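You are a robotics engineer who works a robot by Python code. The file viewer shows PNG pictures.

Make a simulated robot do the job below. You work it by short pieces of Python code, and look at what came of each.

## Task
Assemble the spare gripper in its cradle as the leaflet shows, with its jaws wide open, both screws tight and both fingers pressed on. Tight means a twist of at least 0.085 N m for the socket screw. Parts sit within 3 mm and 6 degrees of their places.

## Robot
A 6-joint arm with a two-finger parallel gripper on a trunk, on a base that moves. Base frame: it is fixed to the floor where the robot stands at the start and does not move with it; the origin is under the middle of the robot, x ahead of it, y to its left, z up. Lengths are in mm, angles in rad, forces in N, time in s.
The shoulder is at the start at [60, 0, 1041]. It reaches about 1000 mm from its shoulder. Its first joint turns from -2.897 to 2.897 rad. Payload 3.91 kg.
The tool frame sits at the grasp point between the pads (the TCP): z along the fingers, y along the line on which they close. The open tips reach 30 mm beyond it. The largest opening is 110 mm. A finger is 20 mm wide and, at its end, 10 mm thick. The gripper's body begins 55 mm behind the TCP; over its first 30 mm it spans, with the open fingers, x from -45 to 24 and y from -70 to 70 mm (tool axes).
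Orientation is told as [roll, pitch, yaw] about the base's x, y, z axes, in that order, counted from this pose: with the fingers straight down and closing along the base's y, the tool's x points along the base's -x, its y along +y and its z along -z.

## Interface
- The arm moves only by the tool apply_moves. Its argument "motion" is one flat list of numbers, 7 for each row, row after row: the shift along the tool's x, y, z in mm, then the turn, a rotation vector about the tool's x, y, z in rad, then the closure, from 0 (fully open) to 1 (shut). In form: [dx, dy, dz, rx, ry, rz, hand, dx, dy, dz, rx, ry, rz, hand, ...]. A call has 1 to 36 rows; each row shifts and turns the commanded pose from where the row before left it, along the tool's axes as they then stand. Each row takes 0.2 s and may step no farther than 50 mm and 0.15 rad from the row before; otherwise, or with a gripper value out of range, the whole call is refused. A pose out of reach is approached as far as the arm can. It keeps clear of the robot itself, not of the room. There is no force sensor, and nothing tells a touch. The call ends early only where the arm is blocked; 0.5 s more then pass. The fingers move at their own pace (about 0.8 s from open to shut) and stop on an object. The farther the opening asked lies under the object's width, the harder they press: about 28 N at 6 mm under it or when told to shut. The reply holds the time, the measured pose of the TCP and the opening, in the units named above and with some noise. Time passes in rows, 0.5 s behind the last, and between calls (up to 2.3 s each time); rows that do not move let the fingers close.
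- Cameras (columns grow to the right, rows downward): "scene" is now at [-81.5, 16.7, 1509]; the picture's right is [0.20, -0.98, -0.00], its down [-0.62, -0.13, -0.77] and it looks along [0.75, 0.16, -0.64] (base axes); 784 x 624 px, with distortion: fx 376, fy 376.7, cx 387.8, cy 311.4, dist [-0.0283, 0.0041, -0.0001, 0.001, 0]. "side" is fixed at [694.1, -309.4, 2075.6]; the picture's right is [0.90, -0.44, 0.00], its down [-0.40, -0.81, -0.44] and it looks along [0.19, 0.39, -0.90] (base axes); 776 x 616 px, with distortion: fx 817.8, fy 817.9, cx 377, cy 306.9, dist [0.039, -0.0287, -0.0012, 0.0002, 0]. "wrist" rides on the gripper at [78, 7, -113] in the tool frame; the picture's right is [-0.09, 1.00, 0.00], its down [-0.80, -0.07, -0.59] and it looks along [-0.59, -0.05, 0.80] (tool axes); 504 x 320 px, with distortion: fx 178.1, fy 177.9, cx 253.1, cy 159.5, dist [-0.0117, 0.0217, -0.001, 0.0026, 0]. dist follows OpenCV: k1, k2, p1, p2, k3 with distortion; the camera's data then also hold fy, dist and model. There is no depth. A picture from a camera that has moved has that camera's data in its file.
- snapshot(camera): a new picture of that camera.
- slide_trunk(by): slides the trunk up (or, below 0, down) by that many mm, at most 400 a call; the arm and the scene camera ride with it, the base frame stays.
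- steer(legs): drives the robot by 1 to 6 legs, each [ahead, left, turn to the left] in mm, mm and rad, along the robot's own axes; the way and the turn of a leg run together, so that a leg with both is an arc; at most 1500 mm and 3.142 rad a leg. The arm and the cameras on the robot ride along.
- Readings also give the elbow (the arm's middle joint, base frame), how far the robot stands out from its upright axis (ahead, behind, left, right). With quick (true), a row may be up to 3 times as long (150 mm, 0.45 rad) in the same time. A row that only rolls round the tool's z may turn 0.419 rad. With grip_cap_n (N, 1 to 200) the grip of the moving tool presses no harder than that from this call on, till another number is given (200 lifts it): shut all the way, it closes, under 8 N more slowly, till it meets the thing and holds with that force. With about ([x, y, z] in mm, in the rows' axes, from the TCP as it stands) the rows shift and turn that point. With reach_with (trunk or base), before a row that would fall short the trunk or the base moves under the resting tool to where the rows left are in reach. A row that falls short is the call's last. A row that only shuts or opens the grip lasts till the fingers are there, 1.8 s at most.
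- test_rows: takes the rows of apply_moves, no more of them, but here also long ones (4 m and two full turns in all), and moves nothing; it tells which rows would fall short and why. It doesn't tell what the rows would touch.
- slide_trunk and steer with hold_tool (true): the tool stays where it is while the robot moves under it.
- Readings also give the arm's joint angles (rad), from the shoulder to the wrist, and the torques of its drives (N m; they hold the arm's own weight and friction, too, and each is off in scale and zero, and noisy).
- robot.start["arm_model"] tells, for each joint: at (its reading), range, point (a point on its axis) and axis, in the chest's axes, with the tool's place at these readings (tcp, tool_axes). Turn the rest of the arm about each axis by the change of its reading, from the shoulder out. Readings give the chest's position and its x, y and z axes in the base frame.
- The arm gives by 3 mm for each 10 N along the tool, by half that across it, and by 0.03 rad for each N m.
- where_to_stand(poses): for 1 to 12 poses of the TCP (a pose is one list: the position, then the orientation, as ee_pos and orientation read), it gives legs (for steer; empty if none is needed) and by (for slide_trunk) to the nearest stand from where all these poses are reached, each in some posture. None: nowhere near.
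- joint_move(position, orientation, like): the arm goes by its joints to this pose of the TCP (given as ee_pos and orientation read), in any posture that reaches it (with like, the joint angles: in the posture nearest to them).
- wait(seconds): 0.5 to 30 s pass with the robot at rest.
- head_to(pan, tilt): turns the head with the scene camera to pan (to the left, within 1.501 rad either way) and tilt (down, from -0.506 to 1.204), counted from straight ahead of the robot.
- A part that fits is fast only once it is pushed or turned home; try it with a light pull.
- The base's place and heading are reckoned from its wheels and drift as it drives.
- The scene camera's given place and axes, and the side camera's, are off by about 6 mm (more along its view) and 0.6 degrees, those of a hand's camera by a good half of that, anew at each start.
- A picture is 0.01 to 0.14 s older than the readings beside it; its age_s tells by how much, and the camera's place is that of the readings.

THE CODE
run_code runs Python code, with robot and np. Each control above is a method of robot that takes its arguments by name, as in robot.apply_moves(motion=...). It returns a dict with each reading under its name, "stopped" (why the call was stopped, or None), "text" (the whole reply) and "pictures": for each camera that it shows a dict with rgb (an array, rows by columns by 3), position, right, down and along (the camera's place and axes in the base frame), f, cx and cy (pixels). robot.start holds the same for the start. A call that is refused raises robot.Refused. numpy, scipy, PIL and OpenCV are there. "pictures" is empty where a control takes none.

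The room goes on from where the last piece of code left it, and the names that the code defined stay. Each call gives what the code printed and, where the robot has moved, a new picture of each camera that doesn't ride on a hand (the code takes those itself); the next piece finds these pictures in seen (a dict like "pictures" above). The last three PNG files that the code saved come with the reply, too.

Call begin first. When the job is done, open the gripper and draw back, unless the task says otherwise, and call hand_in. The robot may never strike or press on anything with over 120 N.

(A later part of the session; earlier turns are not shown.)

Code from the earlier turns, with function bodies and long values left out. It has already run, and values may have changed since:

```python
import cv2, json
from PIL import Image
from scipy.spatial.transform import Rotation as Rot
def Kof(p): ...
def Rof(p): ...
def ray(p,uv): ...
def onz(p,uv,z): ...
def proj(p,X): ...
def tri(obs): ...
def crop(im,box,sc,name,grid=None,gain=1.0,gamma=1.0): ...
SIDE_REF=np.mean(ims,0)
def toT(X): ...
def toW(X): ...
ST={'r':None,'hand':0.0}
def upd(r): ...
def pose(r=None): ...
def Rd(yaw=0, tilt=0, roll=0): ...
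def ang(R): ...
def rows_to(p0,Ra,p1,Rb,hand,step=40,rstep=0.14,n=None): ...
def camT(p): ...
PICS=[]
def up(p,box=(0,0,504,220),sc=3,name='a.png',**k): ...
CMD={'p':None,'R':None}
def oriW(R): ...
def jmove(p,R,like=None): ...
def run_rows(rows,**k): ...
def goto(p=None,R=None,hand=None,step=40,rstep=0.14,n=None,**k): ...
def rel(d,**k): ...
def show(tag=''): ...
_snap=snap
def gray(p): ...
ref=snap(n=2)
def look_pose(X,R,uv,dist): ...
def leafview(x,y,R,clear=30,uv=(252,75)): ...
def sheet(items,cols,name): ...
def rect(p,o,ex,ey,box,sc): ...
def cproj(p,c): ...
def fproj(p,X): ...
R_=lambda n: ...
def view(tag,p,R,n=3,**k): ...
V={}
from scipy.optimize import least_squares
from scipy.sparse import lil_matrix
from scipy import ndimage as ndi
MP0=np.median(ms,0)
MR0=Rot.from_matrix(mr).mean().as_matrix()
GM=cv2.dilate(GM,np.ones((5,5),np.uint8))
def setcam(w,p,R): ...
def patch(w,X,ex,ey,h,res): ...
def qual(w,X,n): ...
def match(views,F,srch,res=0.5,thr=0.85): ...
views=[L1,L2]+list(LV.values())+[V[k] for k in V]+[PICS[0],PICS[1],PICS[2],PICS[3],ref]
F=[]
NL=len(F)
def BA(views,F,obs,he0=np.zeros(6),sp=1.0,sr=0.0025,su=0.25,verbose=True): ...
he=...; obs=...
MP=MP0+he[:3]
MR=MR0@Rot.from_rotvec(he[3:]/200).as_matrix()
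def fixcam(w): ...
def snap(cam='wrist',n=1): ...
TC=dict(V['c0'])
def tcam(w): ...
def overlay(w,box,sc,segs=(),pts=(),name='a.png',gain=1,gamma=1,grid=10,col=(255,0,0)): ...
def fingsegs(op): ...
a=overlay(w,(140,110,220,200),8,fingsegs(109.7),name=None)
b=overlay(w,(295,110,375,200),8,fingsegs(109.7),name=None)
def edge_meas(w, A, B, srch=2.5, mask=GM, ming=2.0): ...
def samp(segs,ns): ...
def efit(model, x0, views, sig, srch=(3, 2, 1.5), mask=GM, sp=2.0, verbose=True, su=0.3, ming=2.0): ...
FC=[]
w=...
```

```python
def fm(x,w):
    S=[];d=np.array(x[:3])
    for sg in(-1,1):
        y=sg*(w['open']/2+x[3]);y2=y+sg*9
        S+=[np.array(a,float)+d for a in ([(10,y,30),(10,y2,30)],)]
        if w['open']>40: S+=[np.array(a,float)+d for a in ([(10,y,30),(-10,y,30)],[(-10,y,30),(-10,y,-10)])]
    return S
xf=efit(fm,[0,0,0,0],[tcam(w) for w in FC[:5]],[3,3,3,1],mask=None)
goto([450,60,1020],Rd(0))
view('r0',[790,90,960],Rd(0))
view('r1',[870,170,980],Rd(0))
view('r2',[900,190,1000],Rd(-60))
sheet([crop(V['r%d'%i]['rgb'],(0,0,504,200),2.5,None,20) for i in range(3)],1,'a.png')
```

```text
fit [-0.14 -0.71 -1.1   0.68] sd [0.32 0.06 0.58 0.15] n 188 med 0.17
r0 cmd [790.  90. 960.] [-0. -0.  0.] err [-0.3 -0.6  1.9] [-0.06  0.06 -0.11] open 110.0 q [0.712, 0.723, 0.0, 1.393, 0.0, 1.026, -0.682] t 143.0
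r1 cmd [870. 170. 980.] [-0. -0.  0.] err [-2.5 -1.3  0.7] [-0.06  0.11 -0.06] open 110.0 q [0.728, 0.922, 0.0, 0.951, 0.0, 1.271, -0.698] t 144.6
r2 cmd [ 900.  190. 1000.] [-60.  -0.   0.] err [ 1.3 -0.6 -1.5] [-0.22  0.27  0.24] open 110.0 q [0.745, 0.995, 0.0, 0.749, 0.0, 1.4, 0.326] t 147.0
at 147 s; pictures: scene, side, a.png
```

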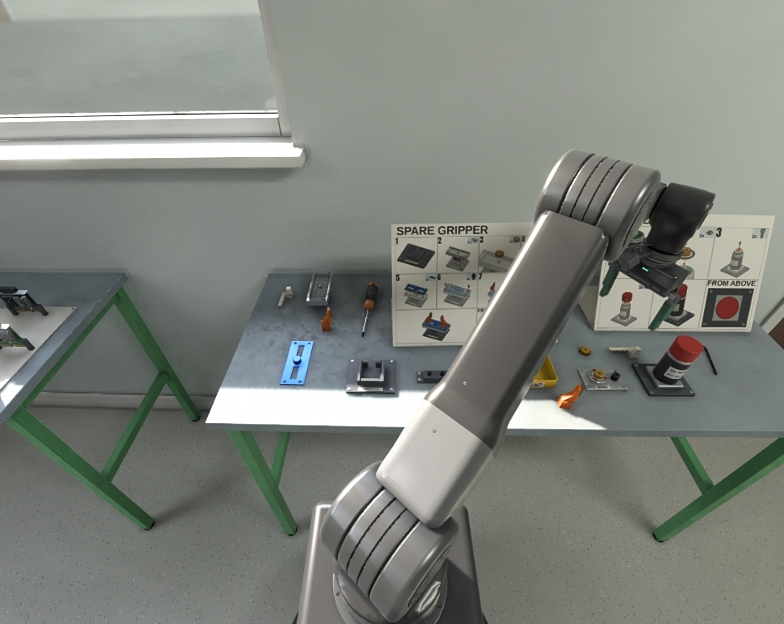

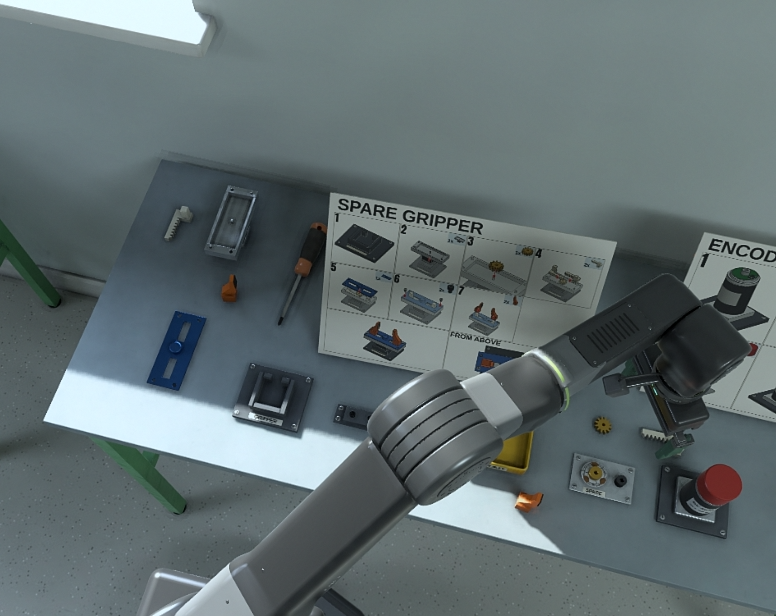

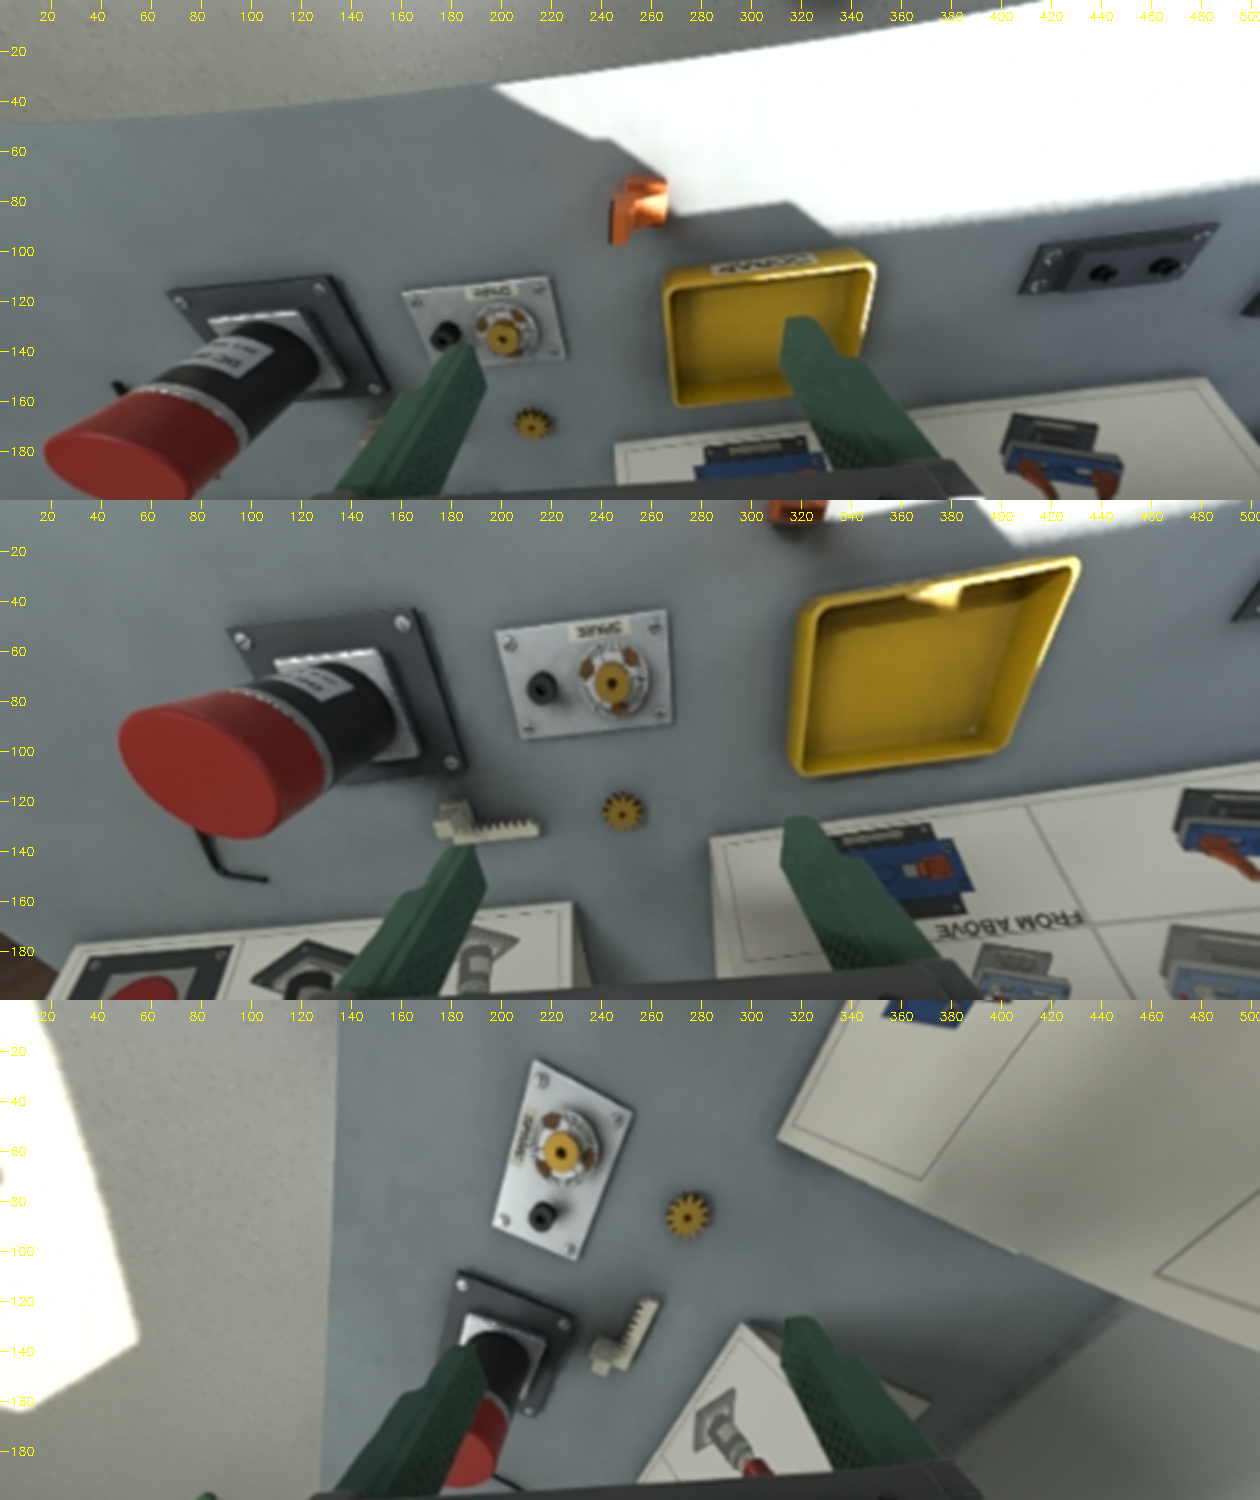

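```python
MP=MP+np.array([0.1,0.6,0.7])
for w in PICS:
    if w['cam']=='wrist':
        p,R=w['tool0'];d=w.get('d',np.zeros(6));R=Rot.from_rotvec(d[3:]/200).as_matrix()@R;setcam(w,p+d[:3]+R@MP,R@MR)
def ortho(w,c,z,hw,sc,gain=1,gamma=1,hh=None,tick=10):
    hh=hh or hw;box=(c[0]-hw,c[1]-hh,c[0]+hw,c[1]+hh)
    im=rect(w,[0,0,z],[1,0,0],[0,1,0],box,sc);im=np.clip(255*(im/255.*gain)**gamma,0,255).astype(np.uint8).copy()
    for x in range(int(box[0]//tick+1)*tick,int(box[2]),tick):
        X=int(round((x-box[0])*sc));cv2.line(im,(X,0),(X,7),(255,255,0),1);cv2.putText(im,str(x),(X-12,19),0,.38,(255,255,0),1)
    for y in range(int(box[1]//tick+1)*tick,int(box[3]),tick):
        Y=int(round((box[3]-y)*sc));cv2.line(im,(0,Y),(7,Y),(255,255,0),1);cv2.putText(im,str(y),(9,Y+4),0,.38,(255,255,0),1)
    return im
sheet([ortho(w,(347,128),828,70,4.5,gamma=.7) for w in (ref,PICS[3],V['c2'],V['c4'],V['c6'],V['l0'])],3,'a.png')
sheet([ortho(w,(185,420),855,80,4,gamma=.8) for w in (V['l3'],V['l4'],V['l5'])],3,'b.png')
```

```text
at 147 s; pictures: a.png, b.png
```

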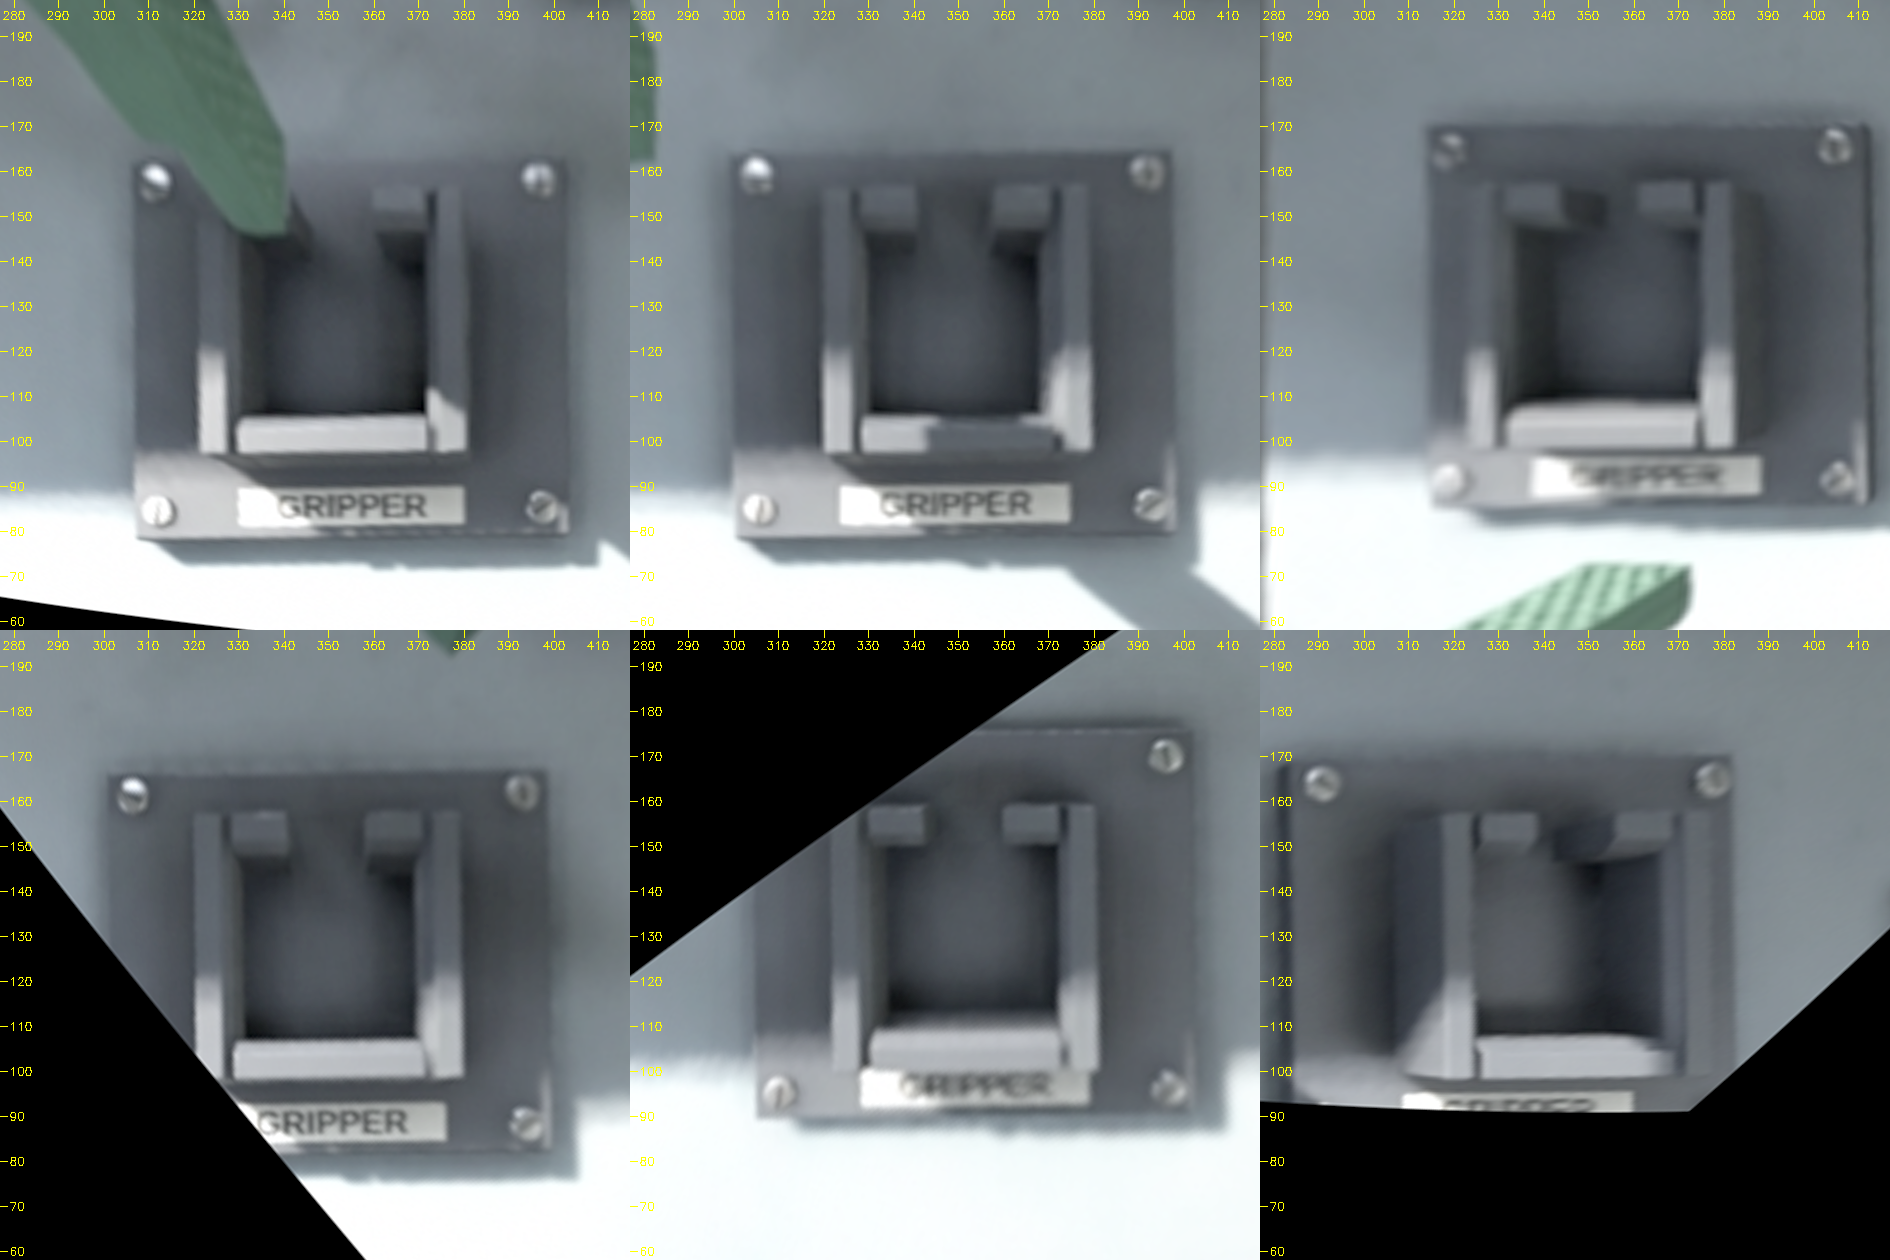

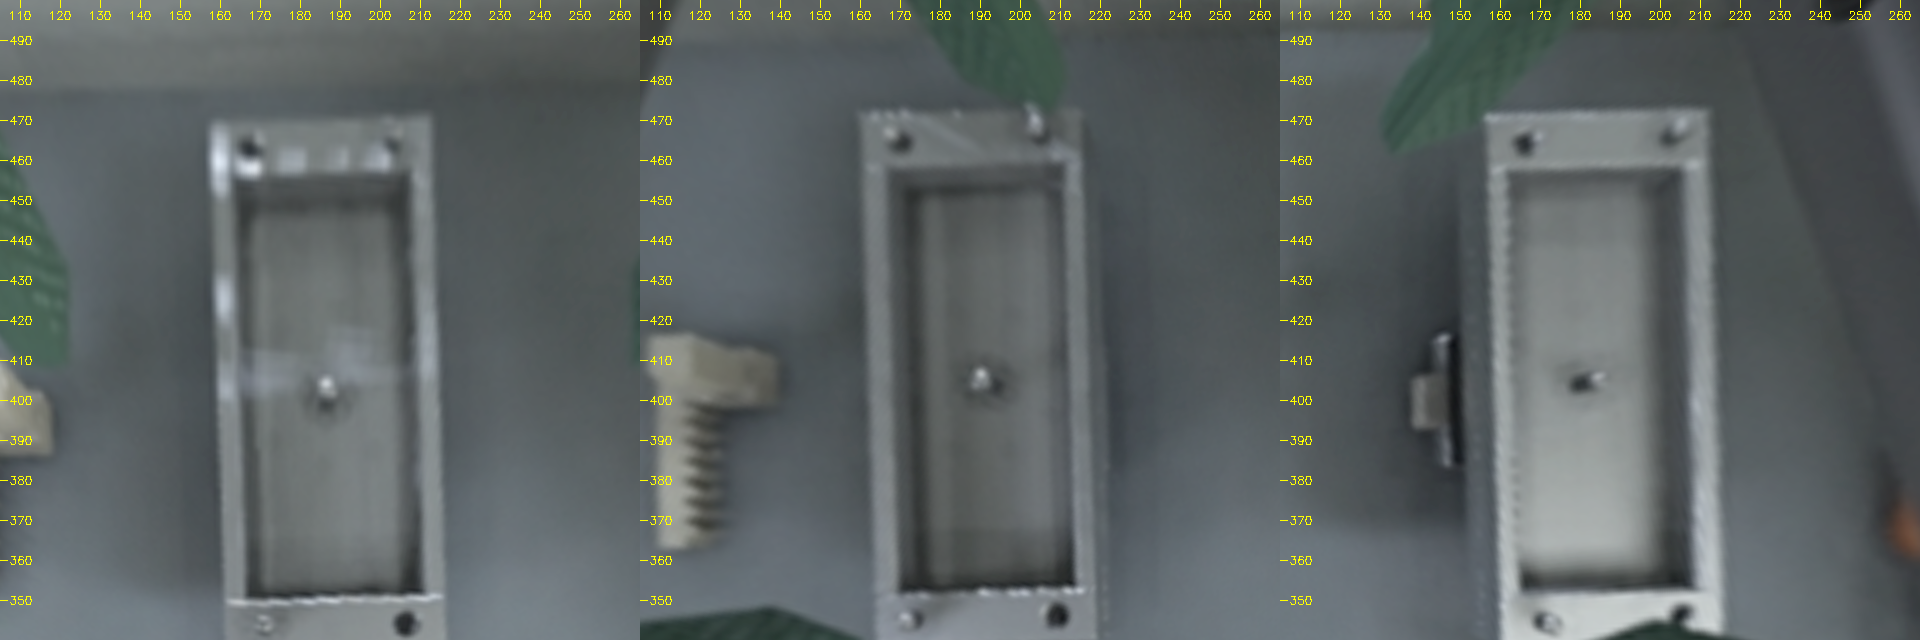

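```python
def Rz(a): return Rot.from_euler('z',a,degrees=True).as_matrix()
def place(segs,x,y,z,th): 
    R=Rz(th);return [np.array(s_,float)@R.T+[x,y,z] for s_ in segs]
def rectsegs(x0,y0,x1,y1,z=0): return [[(x0,y0,z),(x1,y0,z)],[(x1,y0,z),(x1,y1,z)],[(x1,y1,z),(x0,y1,z)],[(x0,y1,z),(x0,y0,z)]]
def circ(x,y,z,r,n=16,a0=0,a1=360):
    a=np.radians(np.linspace(a0,a1,n+1));return np.stack([x+r*np.cos(a),y+r*np.sin(a),z+0*a],1)
def crad(x,w):
    cx,cy,z,th,L,W,h,a,b,dx,dy=x
    S=rectsegs(-L/2,-W/2,L/2,W/2)+[[(dx-a/2,dy-b/2,h),(dx-a/2,dy+b/2,h)],[(dx+a/2,dy-b/2,h),(dx+a/2,dy+b/2,h)],[(dx-a/2,dy-b/2,h),(dx+a/2,dy-b/2,h)],[(dx-20,dy+b/2,h),(dx-9,dy+b/2,h)],[(dx+20,dy+b/2,h),(dx+9,dy+b/2,h)]]
    return place(S,cx,cy,z,th)
cv_=[ref,PICS[3],PICS[2],V['c0'],V['c1'],V['c2'],V['c3'],V['c4'],V['c5'],V['c6'],V['l0']]
xc=efit(crad,[349,128.5,807,0.3,108,95,17,60,60,0,0],cv_,[3,3,3,2,4,4,4,3,3,1,1],srch=(4,3,2,1.5))
def hous(x,w):
    cx,cy,z,th,L,W,l,wi=x
    return place(rectsegs(-L/2,-W/2,L/2,W/2)+rectsegs(-l/2,-wi/2,l/2,wi/2),cx,cy,z,th)
hv=[V['l2'],V['l3'],V['l4'],V['l5']]
xh=efit(hous,[188,405,851,91.5,136,56,108,45],hv,[3,3,3,2,4,4,3,3],srch=(3,2,1.5))
def around(w,X,hw,hh=None):
    hh=hh or hw;u=fproj(w,np.array(X,float))[0];return (u[0]-hw,u[1]-hh,u[0]+hw,u[1]+hh)
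sheet([overlay(w,around(w,xc[:3],75,60),4,crad(xc,w),name=None,gamma=.7) for w in (ref,V['c2'],V['c4'],V['c6'])],2,'a.png')
sheet([overlay(w,around(w,xh[:3],75,65),4,hous(xh,w),name=None,gamma=.8) for w in hv],2,'b.png')
```

```text
fit [350.   128.2  806.38   0.57 110.1   95.19  18.41  60.42  60.15   0.     0.3 ] sd [0.03 0.04 0.07 0.05 0.07 0.07 0.09 0.06 0.1  0.05 0.06] n 2499 med 0.27
fit [187.66 406.09 850.76  91.5  136.7   56.26 108.59  46.06] sd [0.05 0.08 0.11 0.09 0.19 0.14 0.18 0.13] n 811 med 0.38
at 147 s; pictures: a.png, b.png
```

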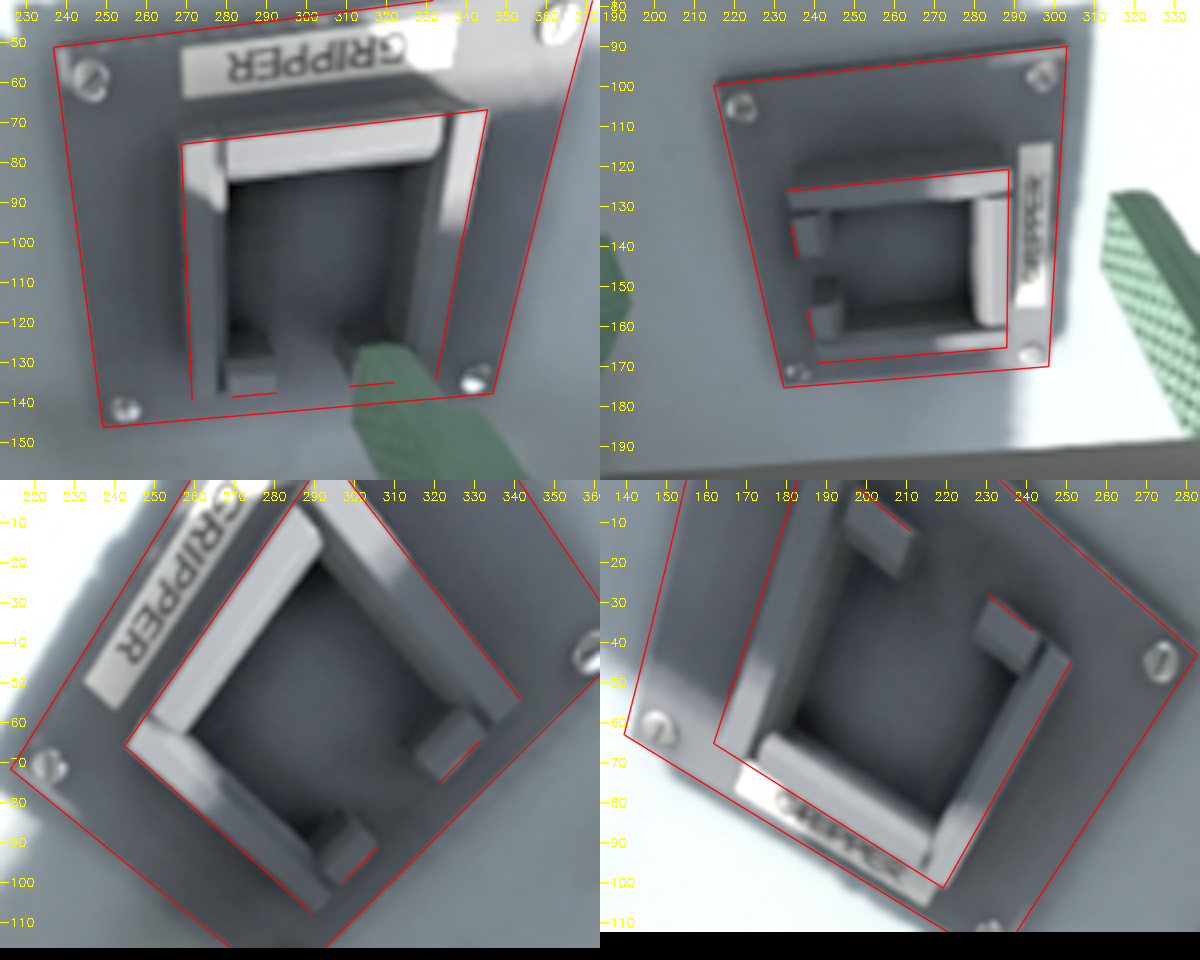

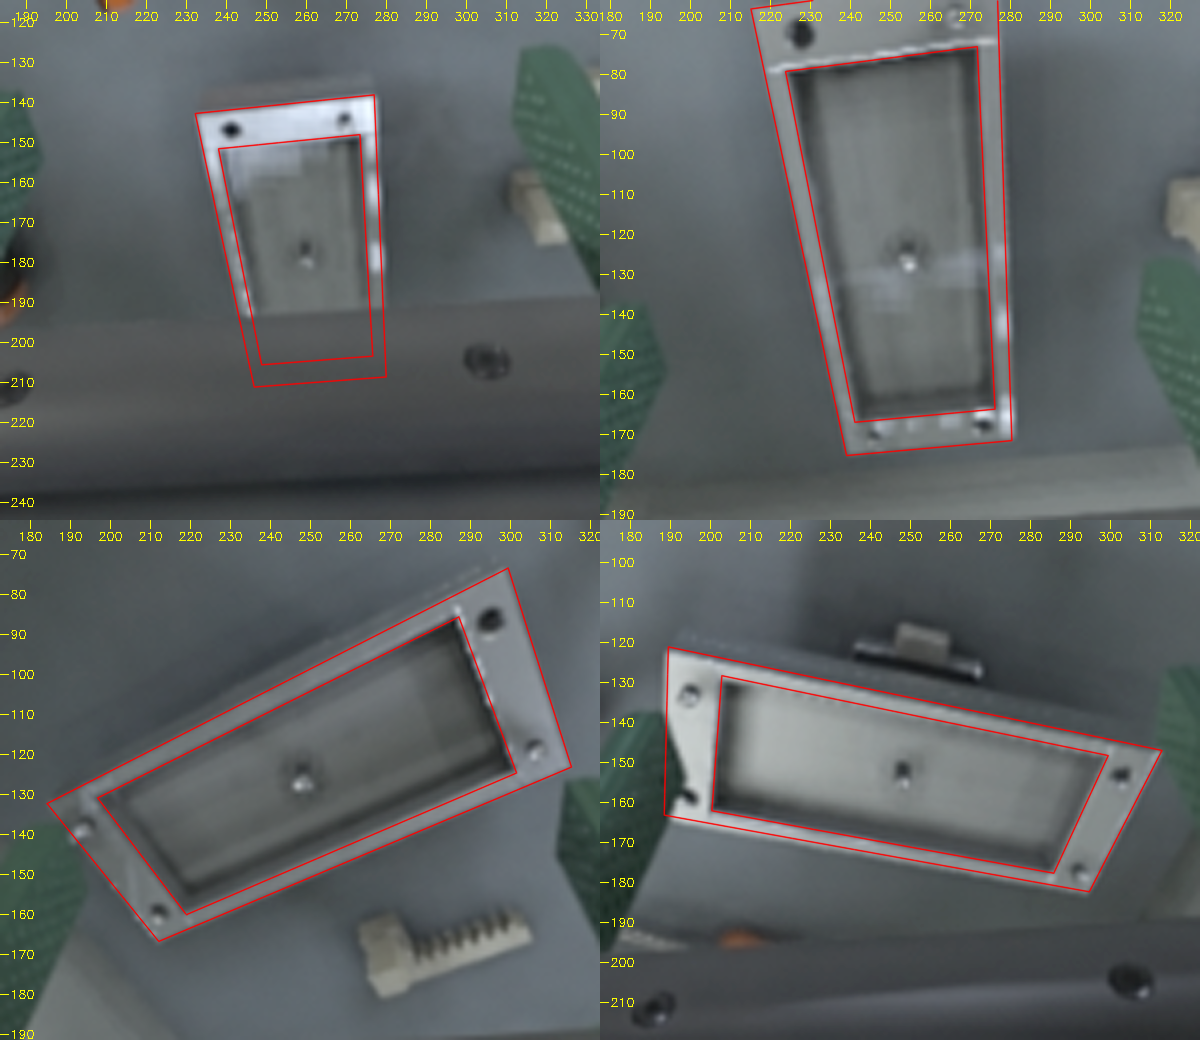

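```python
def H(op): return float(np.clip(1-op/110,0,1))
def gmask(op,extra=None):
    m=np.zeros((320,504),np.uint8)
    cv2.fillPoly(m,[np.array([(122,195),(380,180),(397,198),(398,228),(421,250),(466,320),(47,320),(84,262),(101,235),(111,210)],np.int32)],1)
    t=tcam(V['c0'])
    for sg in(-1,1):
        y=sg*op/2
        for (z0,z1,th) in((30,-2,10.5),(0,-55,17)):
            K=np.array([[a,y+sg*b,z] for a in(-10,10) for b in(0,th) for z in(z0,z1)],float)
            cv2.fillConvexPoly(m,cv2.convexHull(fproj(t,K).round().astype(np.int32)),1)
    if extra is not None:
        for K in extra: cv2.fillConvexPoly(m,cv2.convexHull(fproj(t,np.array(K,float)).round().astype(np.int32)),1)
    return cv2.dilate(m,np.ones((5,5),np.uint8))
_snap2=snap
def snap(cam='wrist',n=1):
    q=_snap2(cam,n)
    if cam=='wrist': q['mask']=gmask(q['open'])
    return q
def toolpose(w):
    R=Rof(w)@MR.T;return w['position']-R@MP,R
goto([700,80,1030],Rd(0)); goto([300,120,1000],Rd(0)); goto([188,330,950],Rd(1.5))
jmove([187.7,406,910],Rd(1.5),like=ST['r']['joint angles'])
w=view('h0',[187.7,406,900],Rd(1.5),hand=H(84))
x=efit(hous,xh,[w],[3,3,3,2,0,0,0,0],srch=(3,2,1.5))
overlay(w,(150,20,350,200),6,hous(x,w),gamma=.8)
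print(toolpose(w)[0])
```

```text
h0 cmd [187.7 406.  900. ] [ 1.5 -0.   0. ] err [-0.9  1.   1.1] [-0.28 -0.07  0.16] open 84.1 q [-0.368, 1.192, 0.0, 0.635, 0.0, 1.318, 0.367] t 156.9
fit [187.56 406.61 850.25  91.81 136.7   56.26 108.59  46.06] sd [0.06 0.07 0.19 0.1  0.   0.   0.   0.  ] n 263 med 0.17
[187.254 406.942 899.628]
at 157 s; pictures: scene, side, a.png
```

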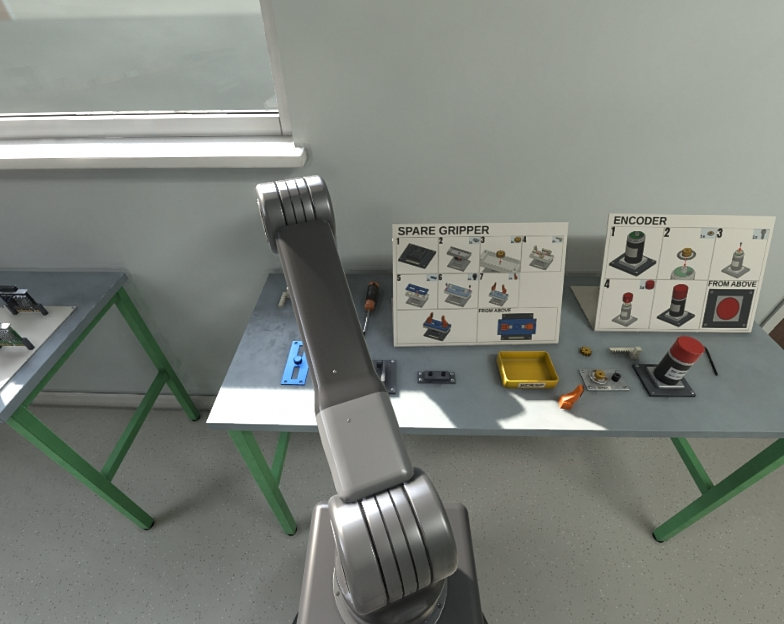

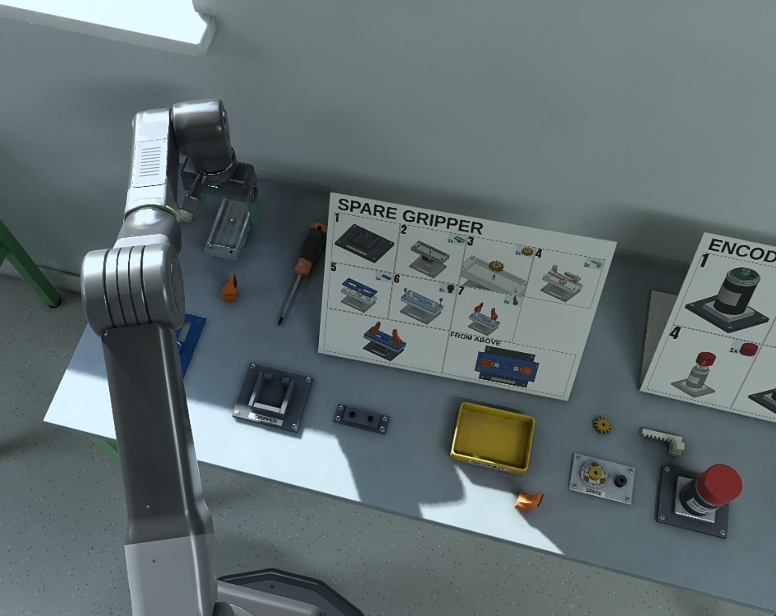

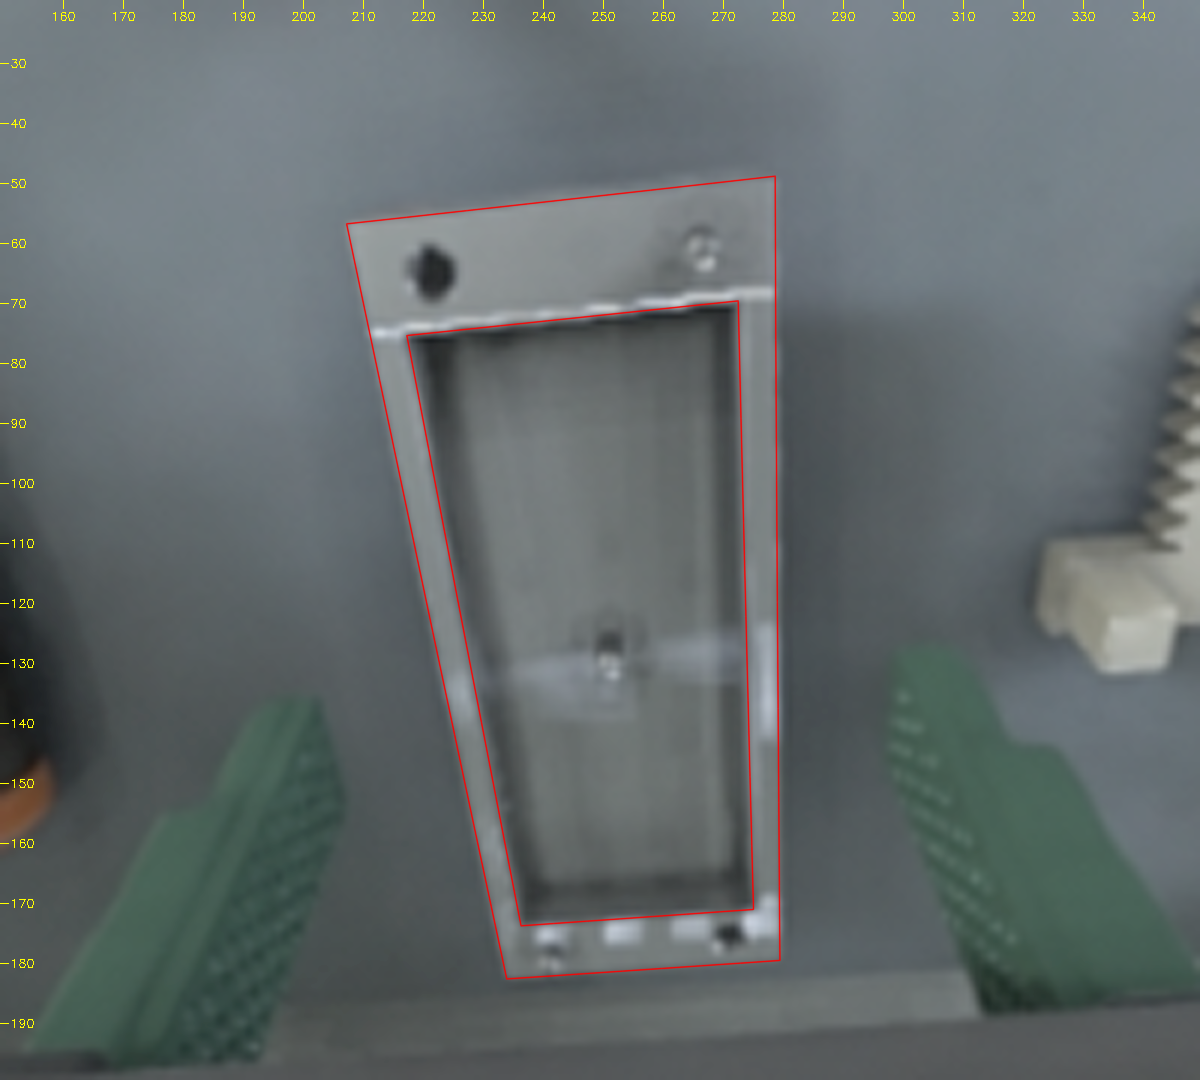

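```python
goto([187.6,406.2,864],Rd(1.7),hand=H(72),step=12); show()
w=snap(n=2); x=efit(hous,xh,[w],[3,3,3,2,0,0,0,0]); print(toolpose(w)[0]); HW0=w
goto(hand=1.0,grip_cap_n=25); upd(robot.wait(seconds=1.0)); show()
rel([0,0,12],step=6); show()
w=snap(n=3)
def held(segfun):
    # pose of a part in the tool frame: x[:3] place, x[3:6] turn (deg) from the nominal Rn
    def m(x,w,Rn): 
        R=Rot.from_rotvec(np.radians(x[3:6])).as_matrix()@Rn
        return [np.array(s_,float)@R.T+x[:3] for s_ in segfun()]
    return m
HS=lambda:rectsegs(-68.3,-28.1,68.3,28.1)+rectsegs(-54.3,-23,54.3,23)
Rn_h=Rd(0).T@Rz(90)
mh=lambda x,w:held(HS)(x,w,Rn_h)
xt=efit(mh,[0,0,13.5,0,0,0],[tcam(w)],[3,3,3,2,2,2])
overlay(tcam(w),(150,20,350,200),6,mh(xt,w),gamma=.8)
```

```text
cmd [187.6 406.2 864. ] [ 1.7 -0.   0. ] err [0.3 0.9 0.1] [ 0.18 -0.22  0.02] open 72.0 q [-0.367, 1.23, 0.0, 0.661, -0.005, 1.246, 0.368] t 158.2
fit [188.04 405.82 852.02  91.65 136.7   56.26 108.59  46.06] sd [0.05 0.06 0.22 0.09 0.   0.   0.   0.  ] n 217 med 0.22
[189.475 407.656 865.044]
 cmd [187.6 406.2 864. ] [ 1.7 -0.   0. ] err [0.2 0.7 0.3] [ 0.12 -0.23  0.02] open 56.0 q [-0.367, 1.23, 0.0, 0.66, -0.003, 1.248, 0.367] t 160.7
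 cmd [187.6 406.2 876. ] [ 1.7 -0.   0. ] err [2.2 2.2 0.5] [ 0.01 -0.29  0.13] open 56.0 q [-0.367, 1.216, 0.0, 0.654, -0.005, 1.269, 0.367] t 161.6
fit [ 0.18 -0.44 13.42 -0.16 -0.16  0.14] sd [0.09 0.1  0.36 1.14 0.5  0.12] n 179 med 0.15
at 162 s; pictures: scene, side, a.png
```

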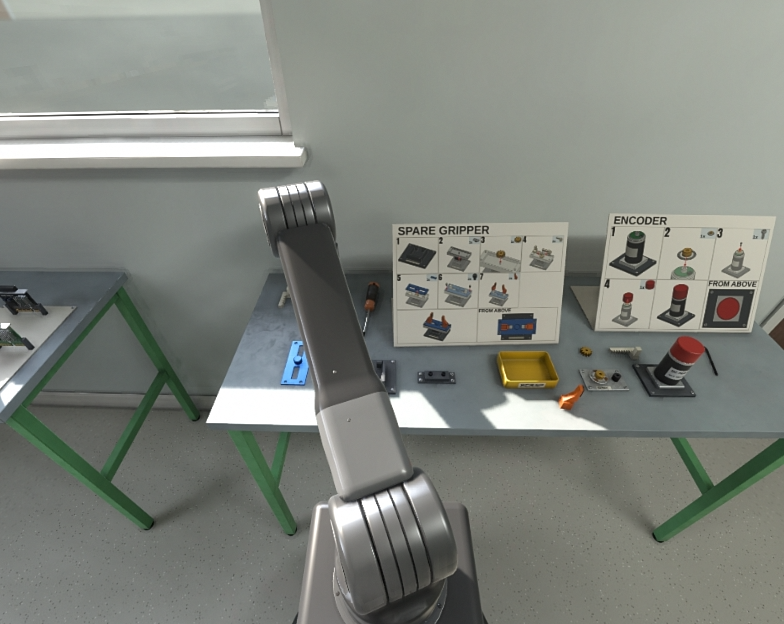

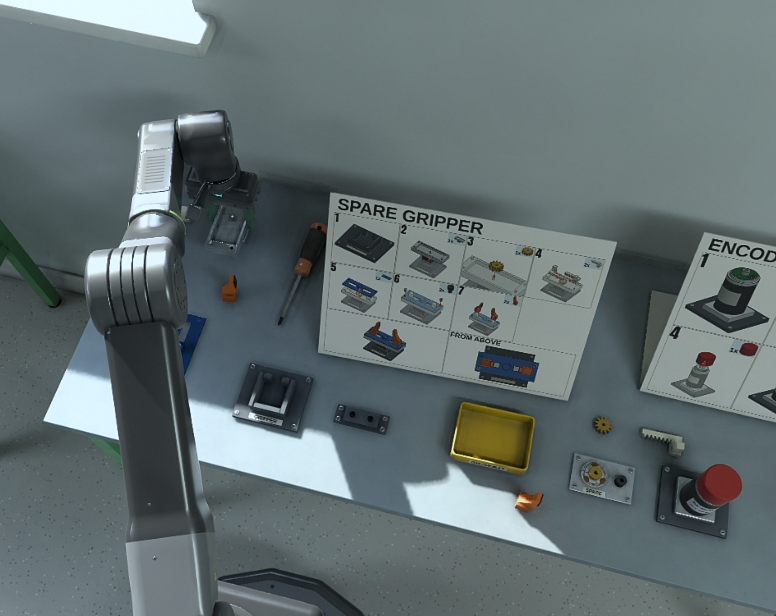

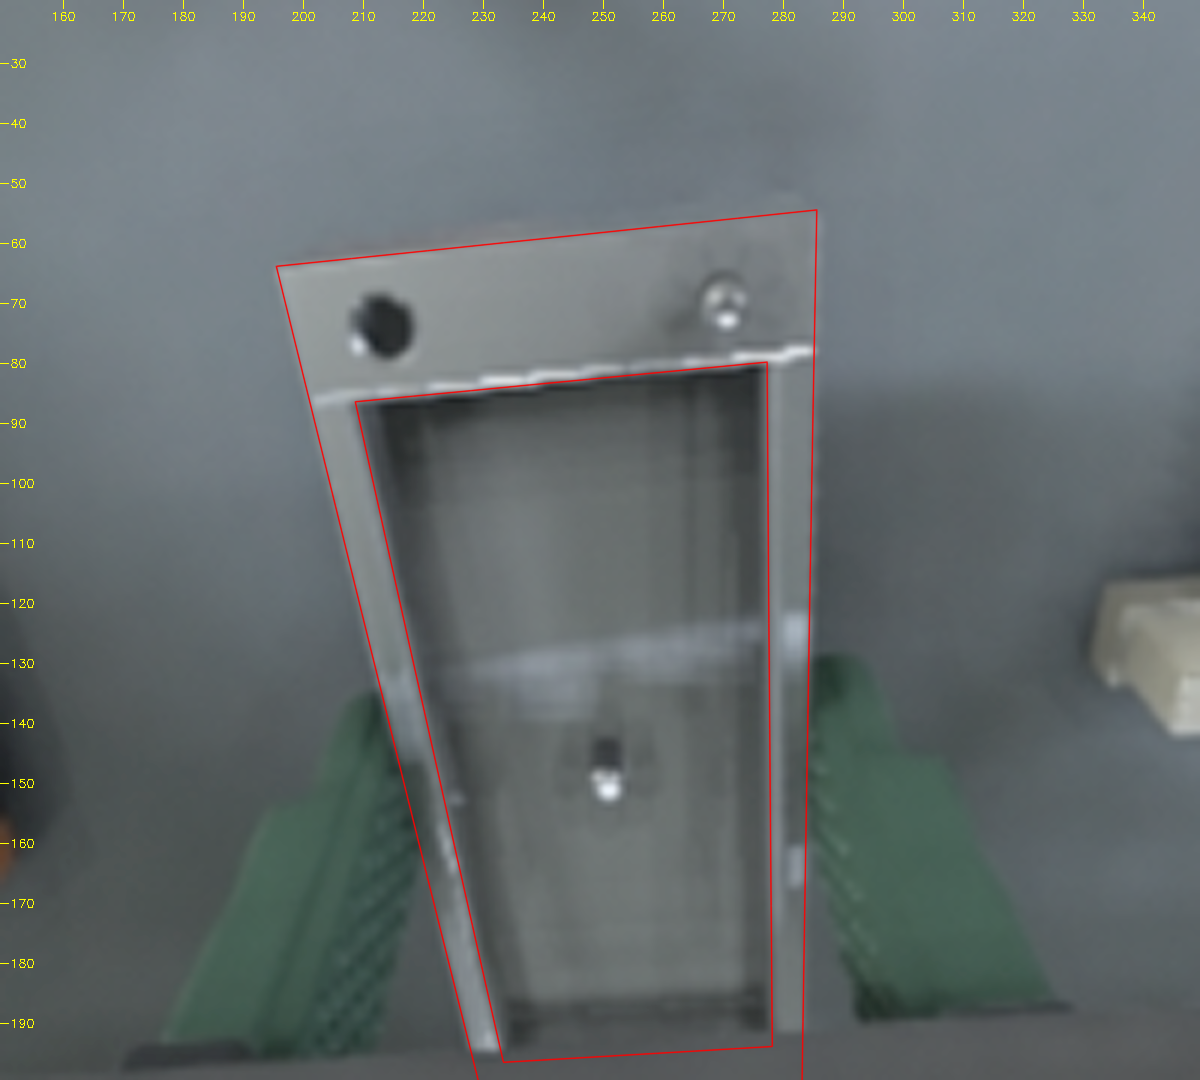

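```python
def locate(w,segs,sp=1.5,sr=0.08,srch=(3,2,1.5),verbose=True,ming=2.0):
    # refine the camera pose of w on static segments; returns the true tool pose
    p0,Rt=toolpose(w)
    def m(x,w_):
        R=Rot.from_rotvec(np.radians(x[3:6])).as_matrix()
        return [(np.array(s_,float)-p0-x[:3])@R+p0 for s_ in segs]
    x=efit(m,np.zeros(6),[w],[sp]*3+[sr]*3,srch=srch,verbose=verbose,ming=ming)
    R=Rot.from_rotvec(np.radians(x[3:6])).as_matrix()@Rt;p=p0+x[:3];setcam(w,p+R@MP,R@MR);return p,R
goto([187.6,395,965],step=20); goto([220,200,965],step=30); goto([300,130,960],Rd(-89.3),step=30)
jmove([350,128.3,925],Rd(-89.3),like=ST['r']['joint angles'])
goto([350,128.3,900],step=12); upd(robot.wait(seconds=0.5)); show()
w=snap(n=3); xt=efit(mh,xt,[tcam(w)],[3,3,3,1,1,2])
HK=[np.array([[a,b,z] for a in(-69,69) for b in(-29,29) for z in(13,32)]),np.array([[a,b,z] for a in(-21,21) for b in(-21,21) for z in(30,64)])]
w['mask']=gmask(56,HK)
CS=crad(xc,None)
p,R=locate(w,CS); print(p,ang(R),'housing at',p+R@xt[:3])
overlay(w,(130,10,370,200),5,CS,gamma=.8)
```

```text
cmd [350.  128.3 900. ] [-89.3  -0.    0. ] err [-1.1 -0.5  0.5] [-0.06 -0.17 -0.2 ] open 0.1 q [-0.267, 0.641, 0.0, 1.813, -0.003, 0.689, 1.859] t 171.2
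fit [-0.27 -0.34 11.48 -0.29 -0.38 -0.06] sd [0.11 0.14 0.56 0.94 0.85 0.23] n 113 med 0.3
fit [-0.01  1.01  0.18  0.01  0.   -0.01] sd [1.5  0.37 1.48 0.08 0.08 0.08] n 28 med 0.57
[350.568 128.87  899.693] [-89.497   0.29    0.133] housing at [350.896 128.502 888.215]
at 171 s; pictures: scene, side, a.png
```

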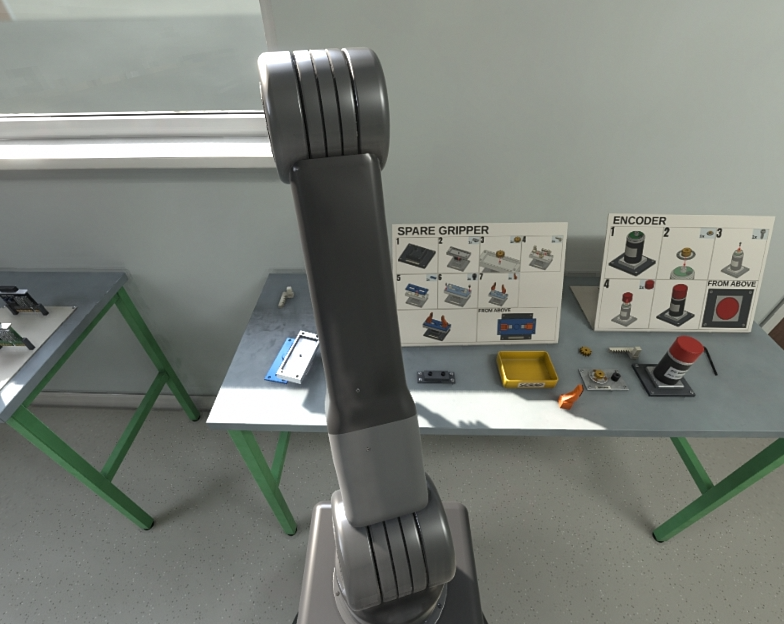

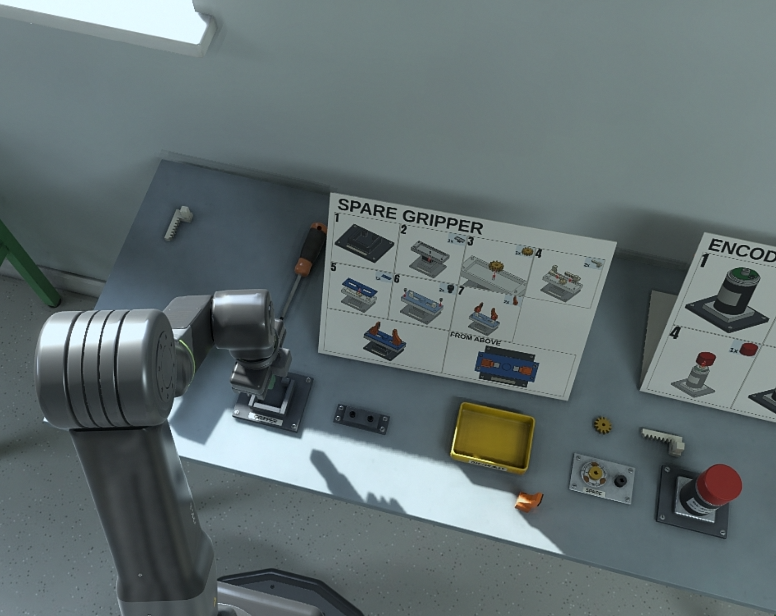

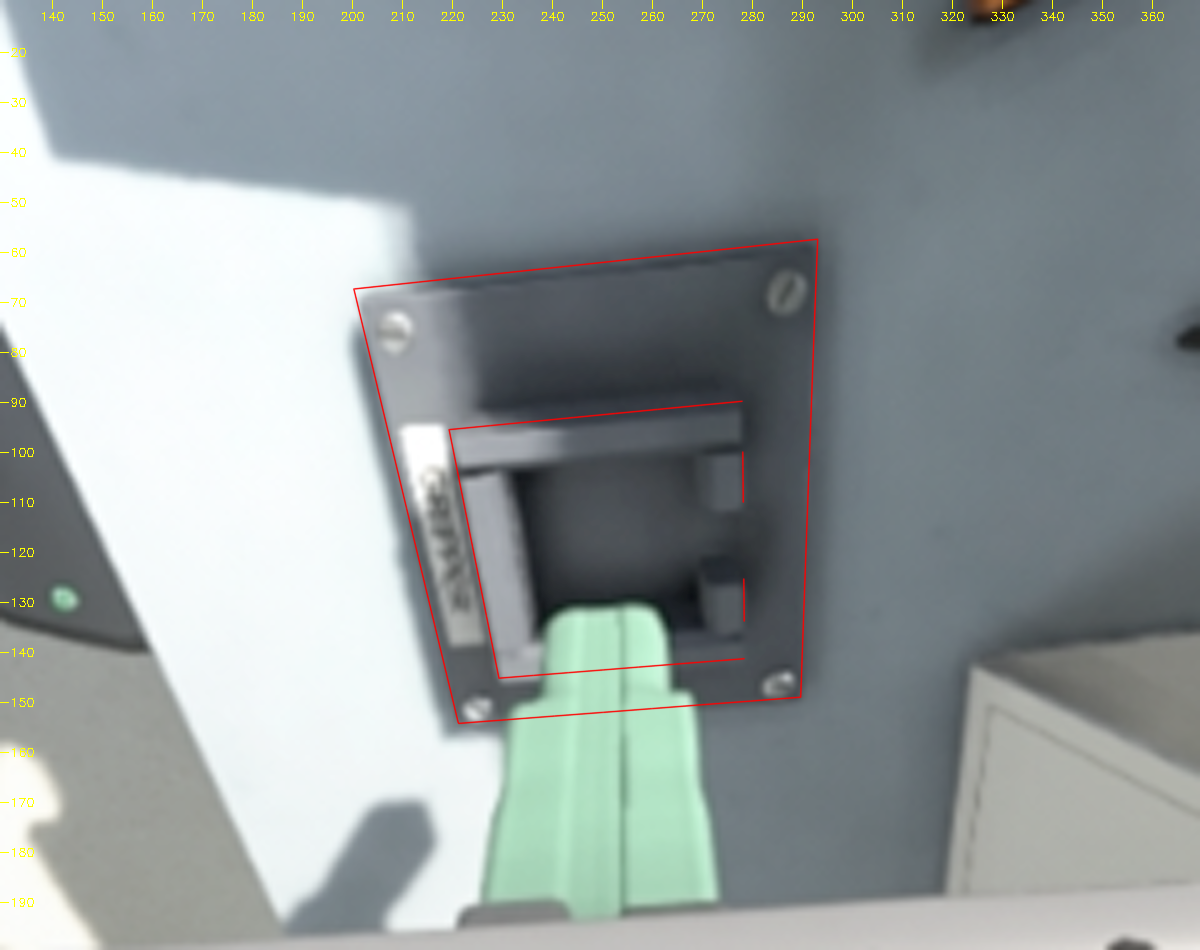

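```python
goto([350,128,990],step=25); goto([330,130,1000],Rd(0),hand=0)
view('d0',[215,200,1000],Rd(0))
up(V['d0'],name='a.png')
goto([560,60,1020],Rd(0))
sd=snap('side',4);sc=snap('scene',4)
sheet([crop(SIDE_REF.astype(np.uint8),(120,170,330,420),4,None,20),crop(sd['rgb'],(120,170,330,420),4,None,20)],2,'b.png')
crop(sc['rgb'],(240,260,410,410),6,'c.png',10)
```

```text
d0 cmd [ 215.  200. 1000.] [-0. -0.  0.] err [-4.4 -0.1 -0.8] [-0.   -0.11 -0.17] open 109.8 q [-0.48, 0.639, 0.0, 1.414, 0.0, 1.089, 0.511] t 176.9
at 180 s; pictures: scene, side, a.png, b.png, c.png
```

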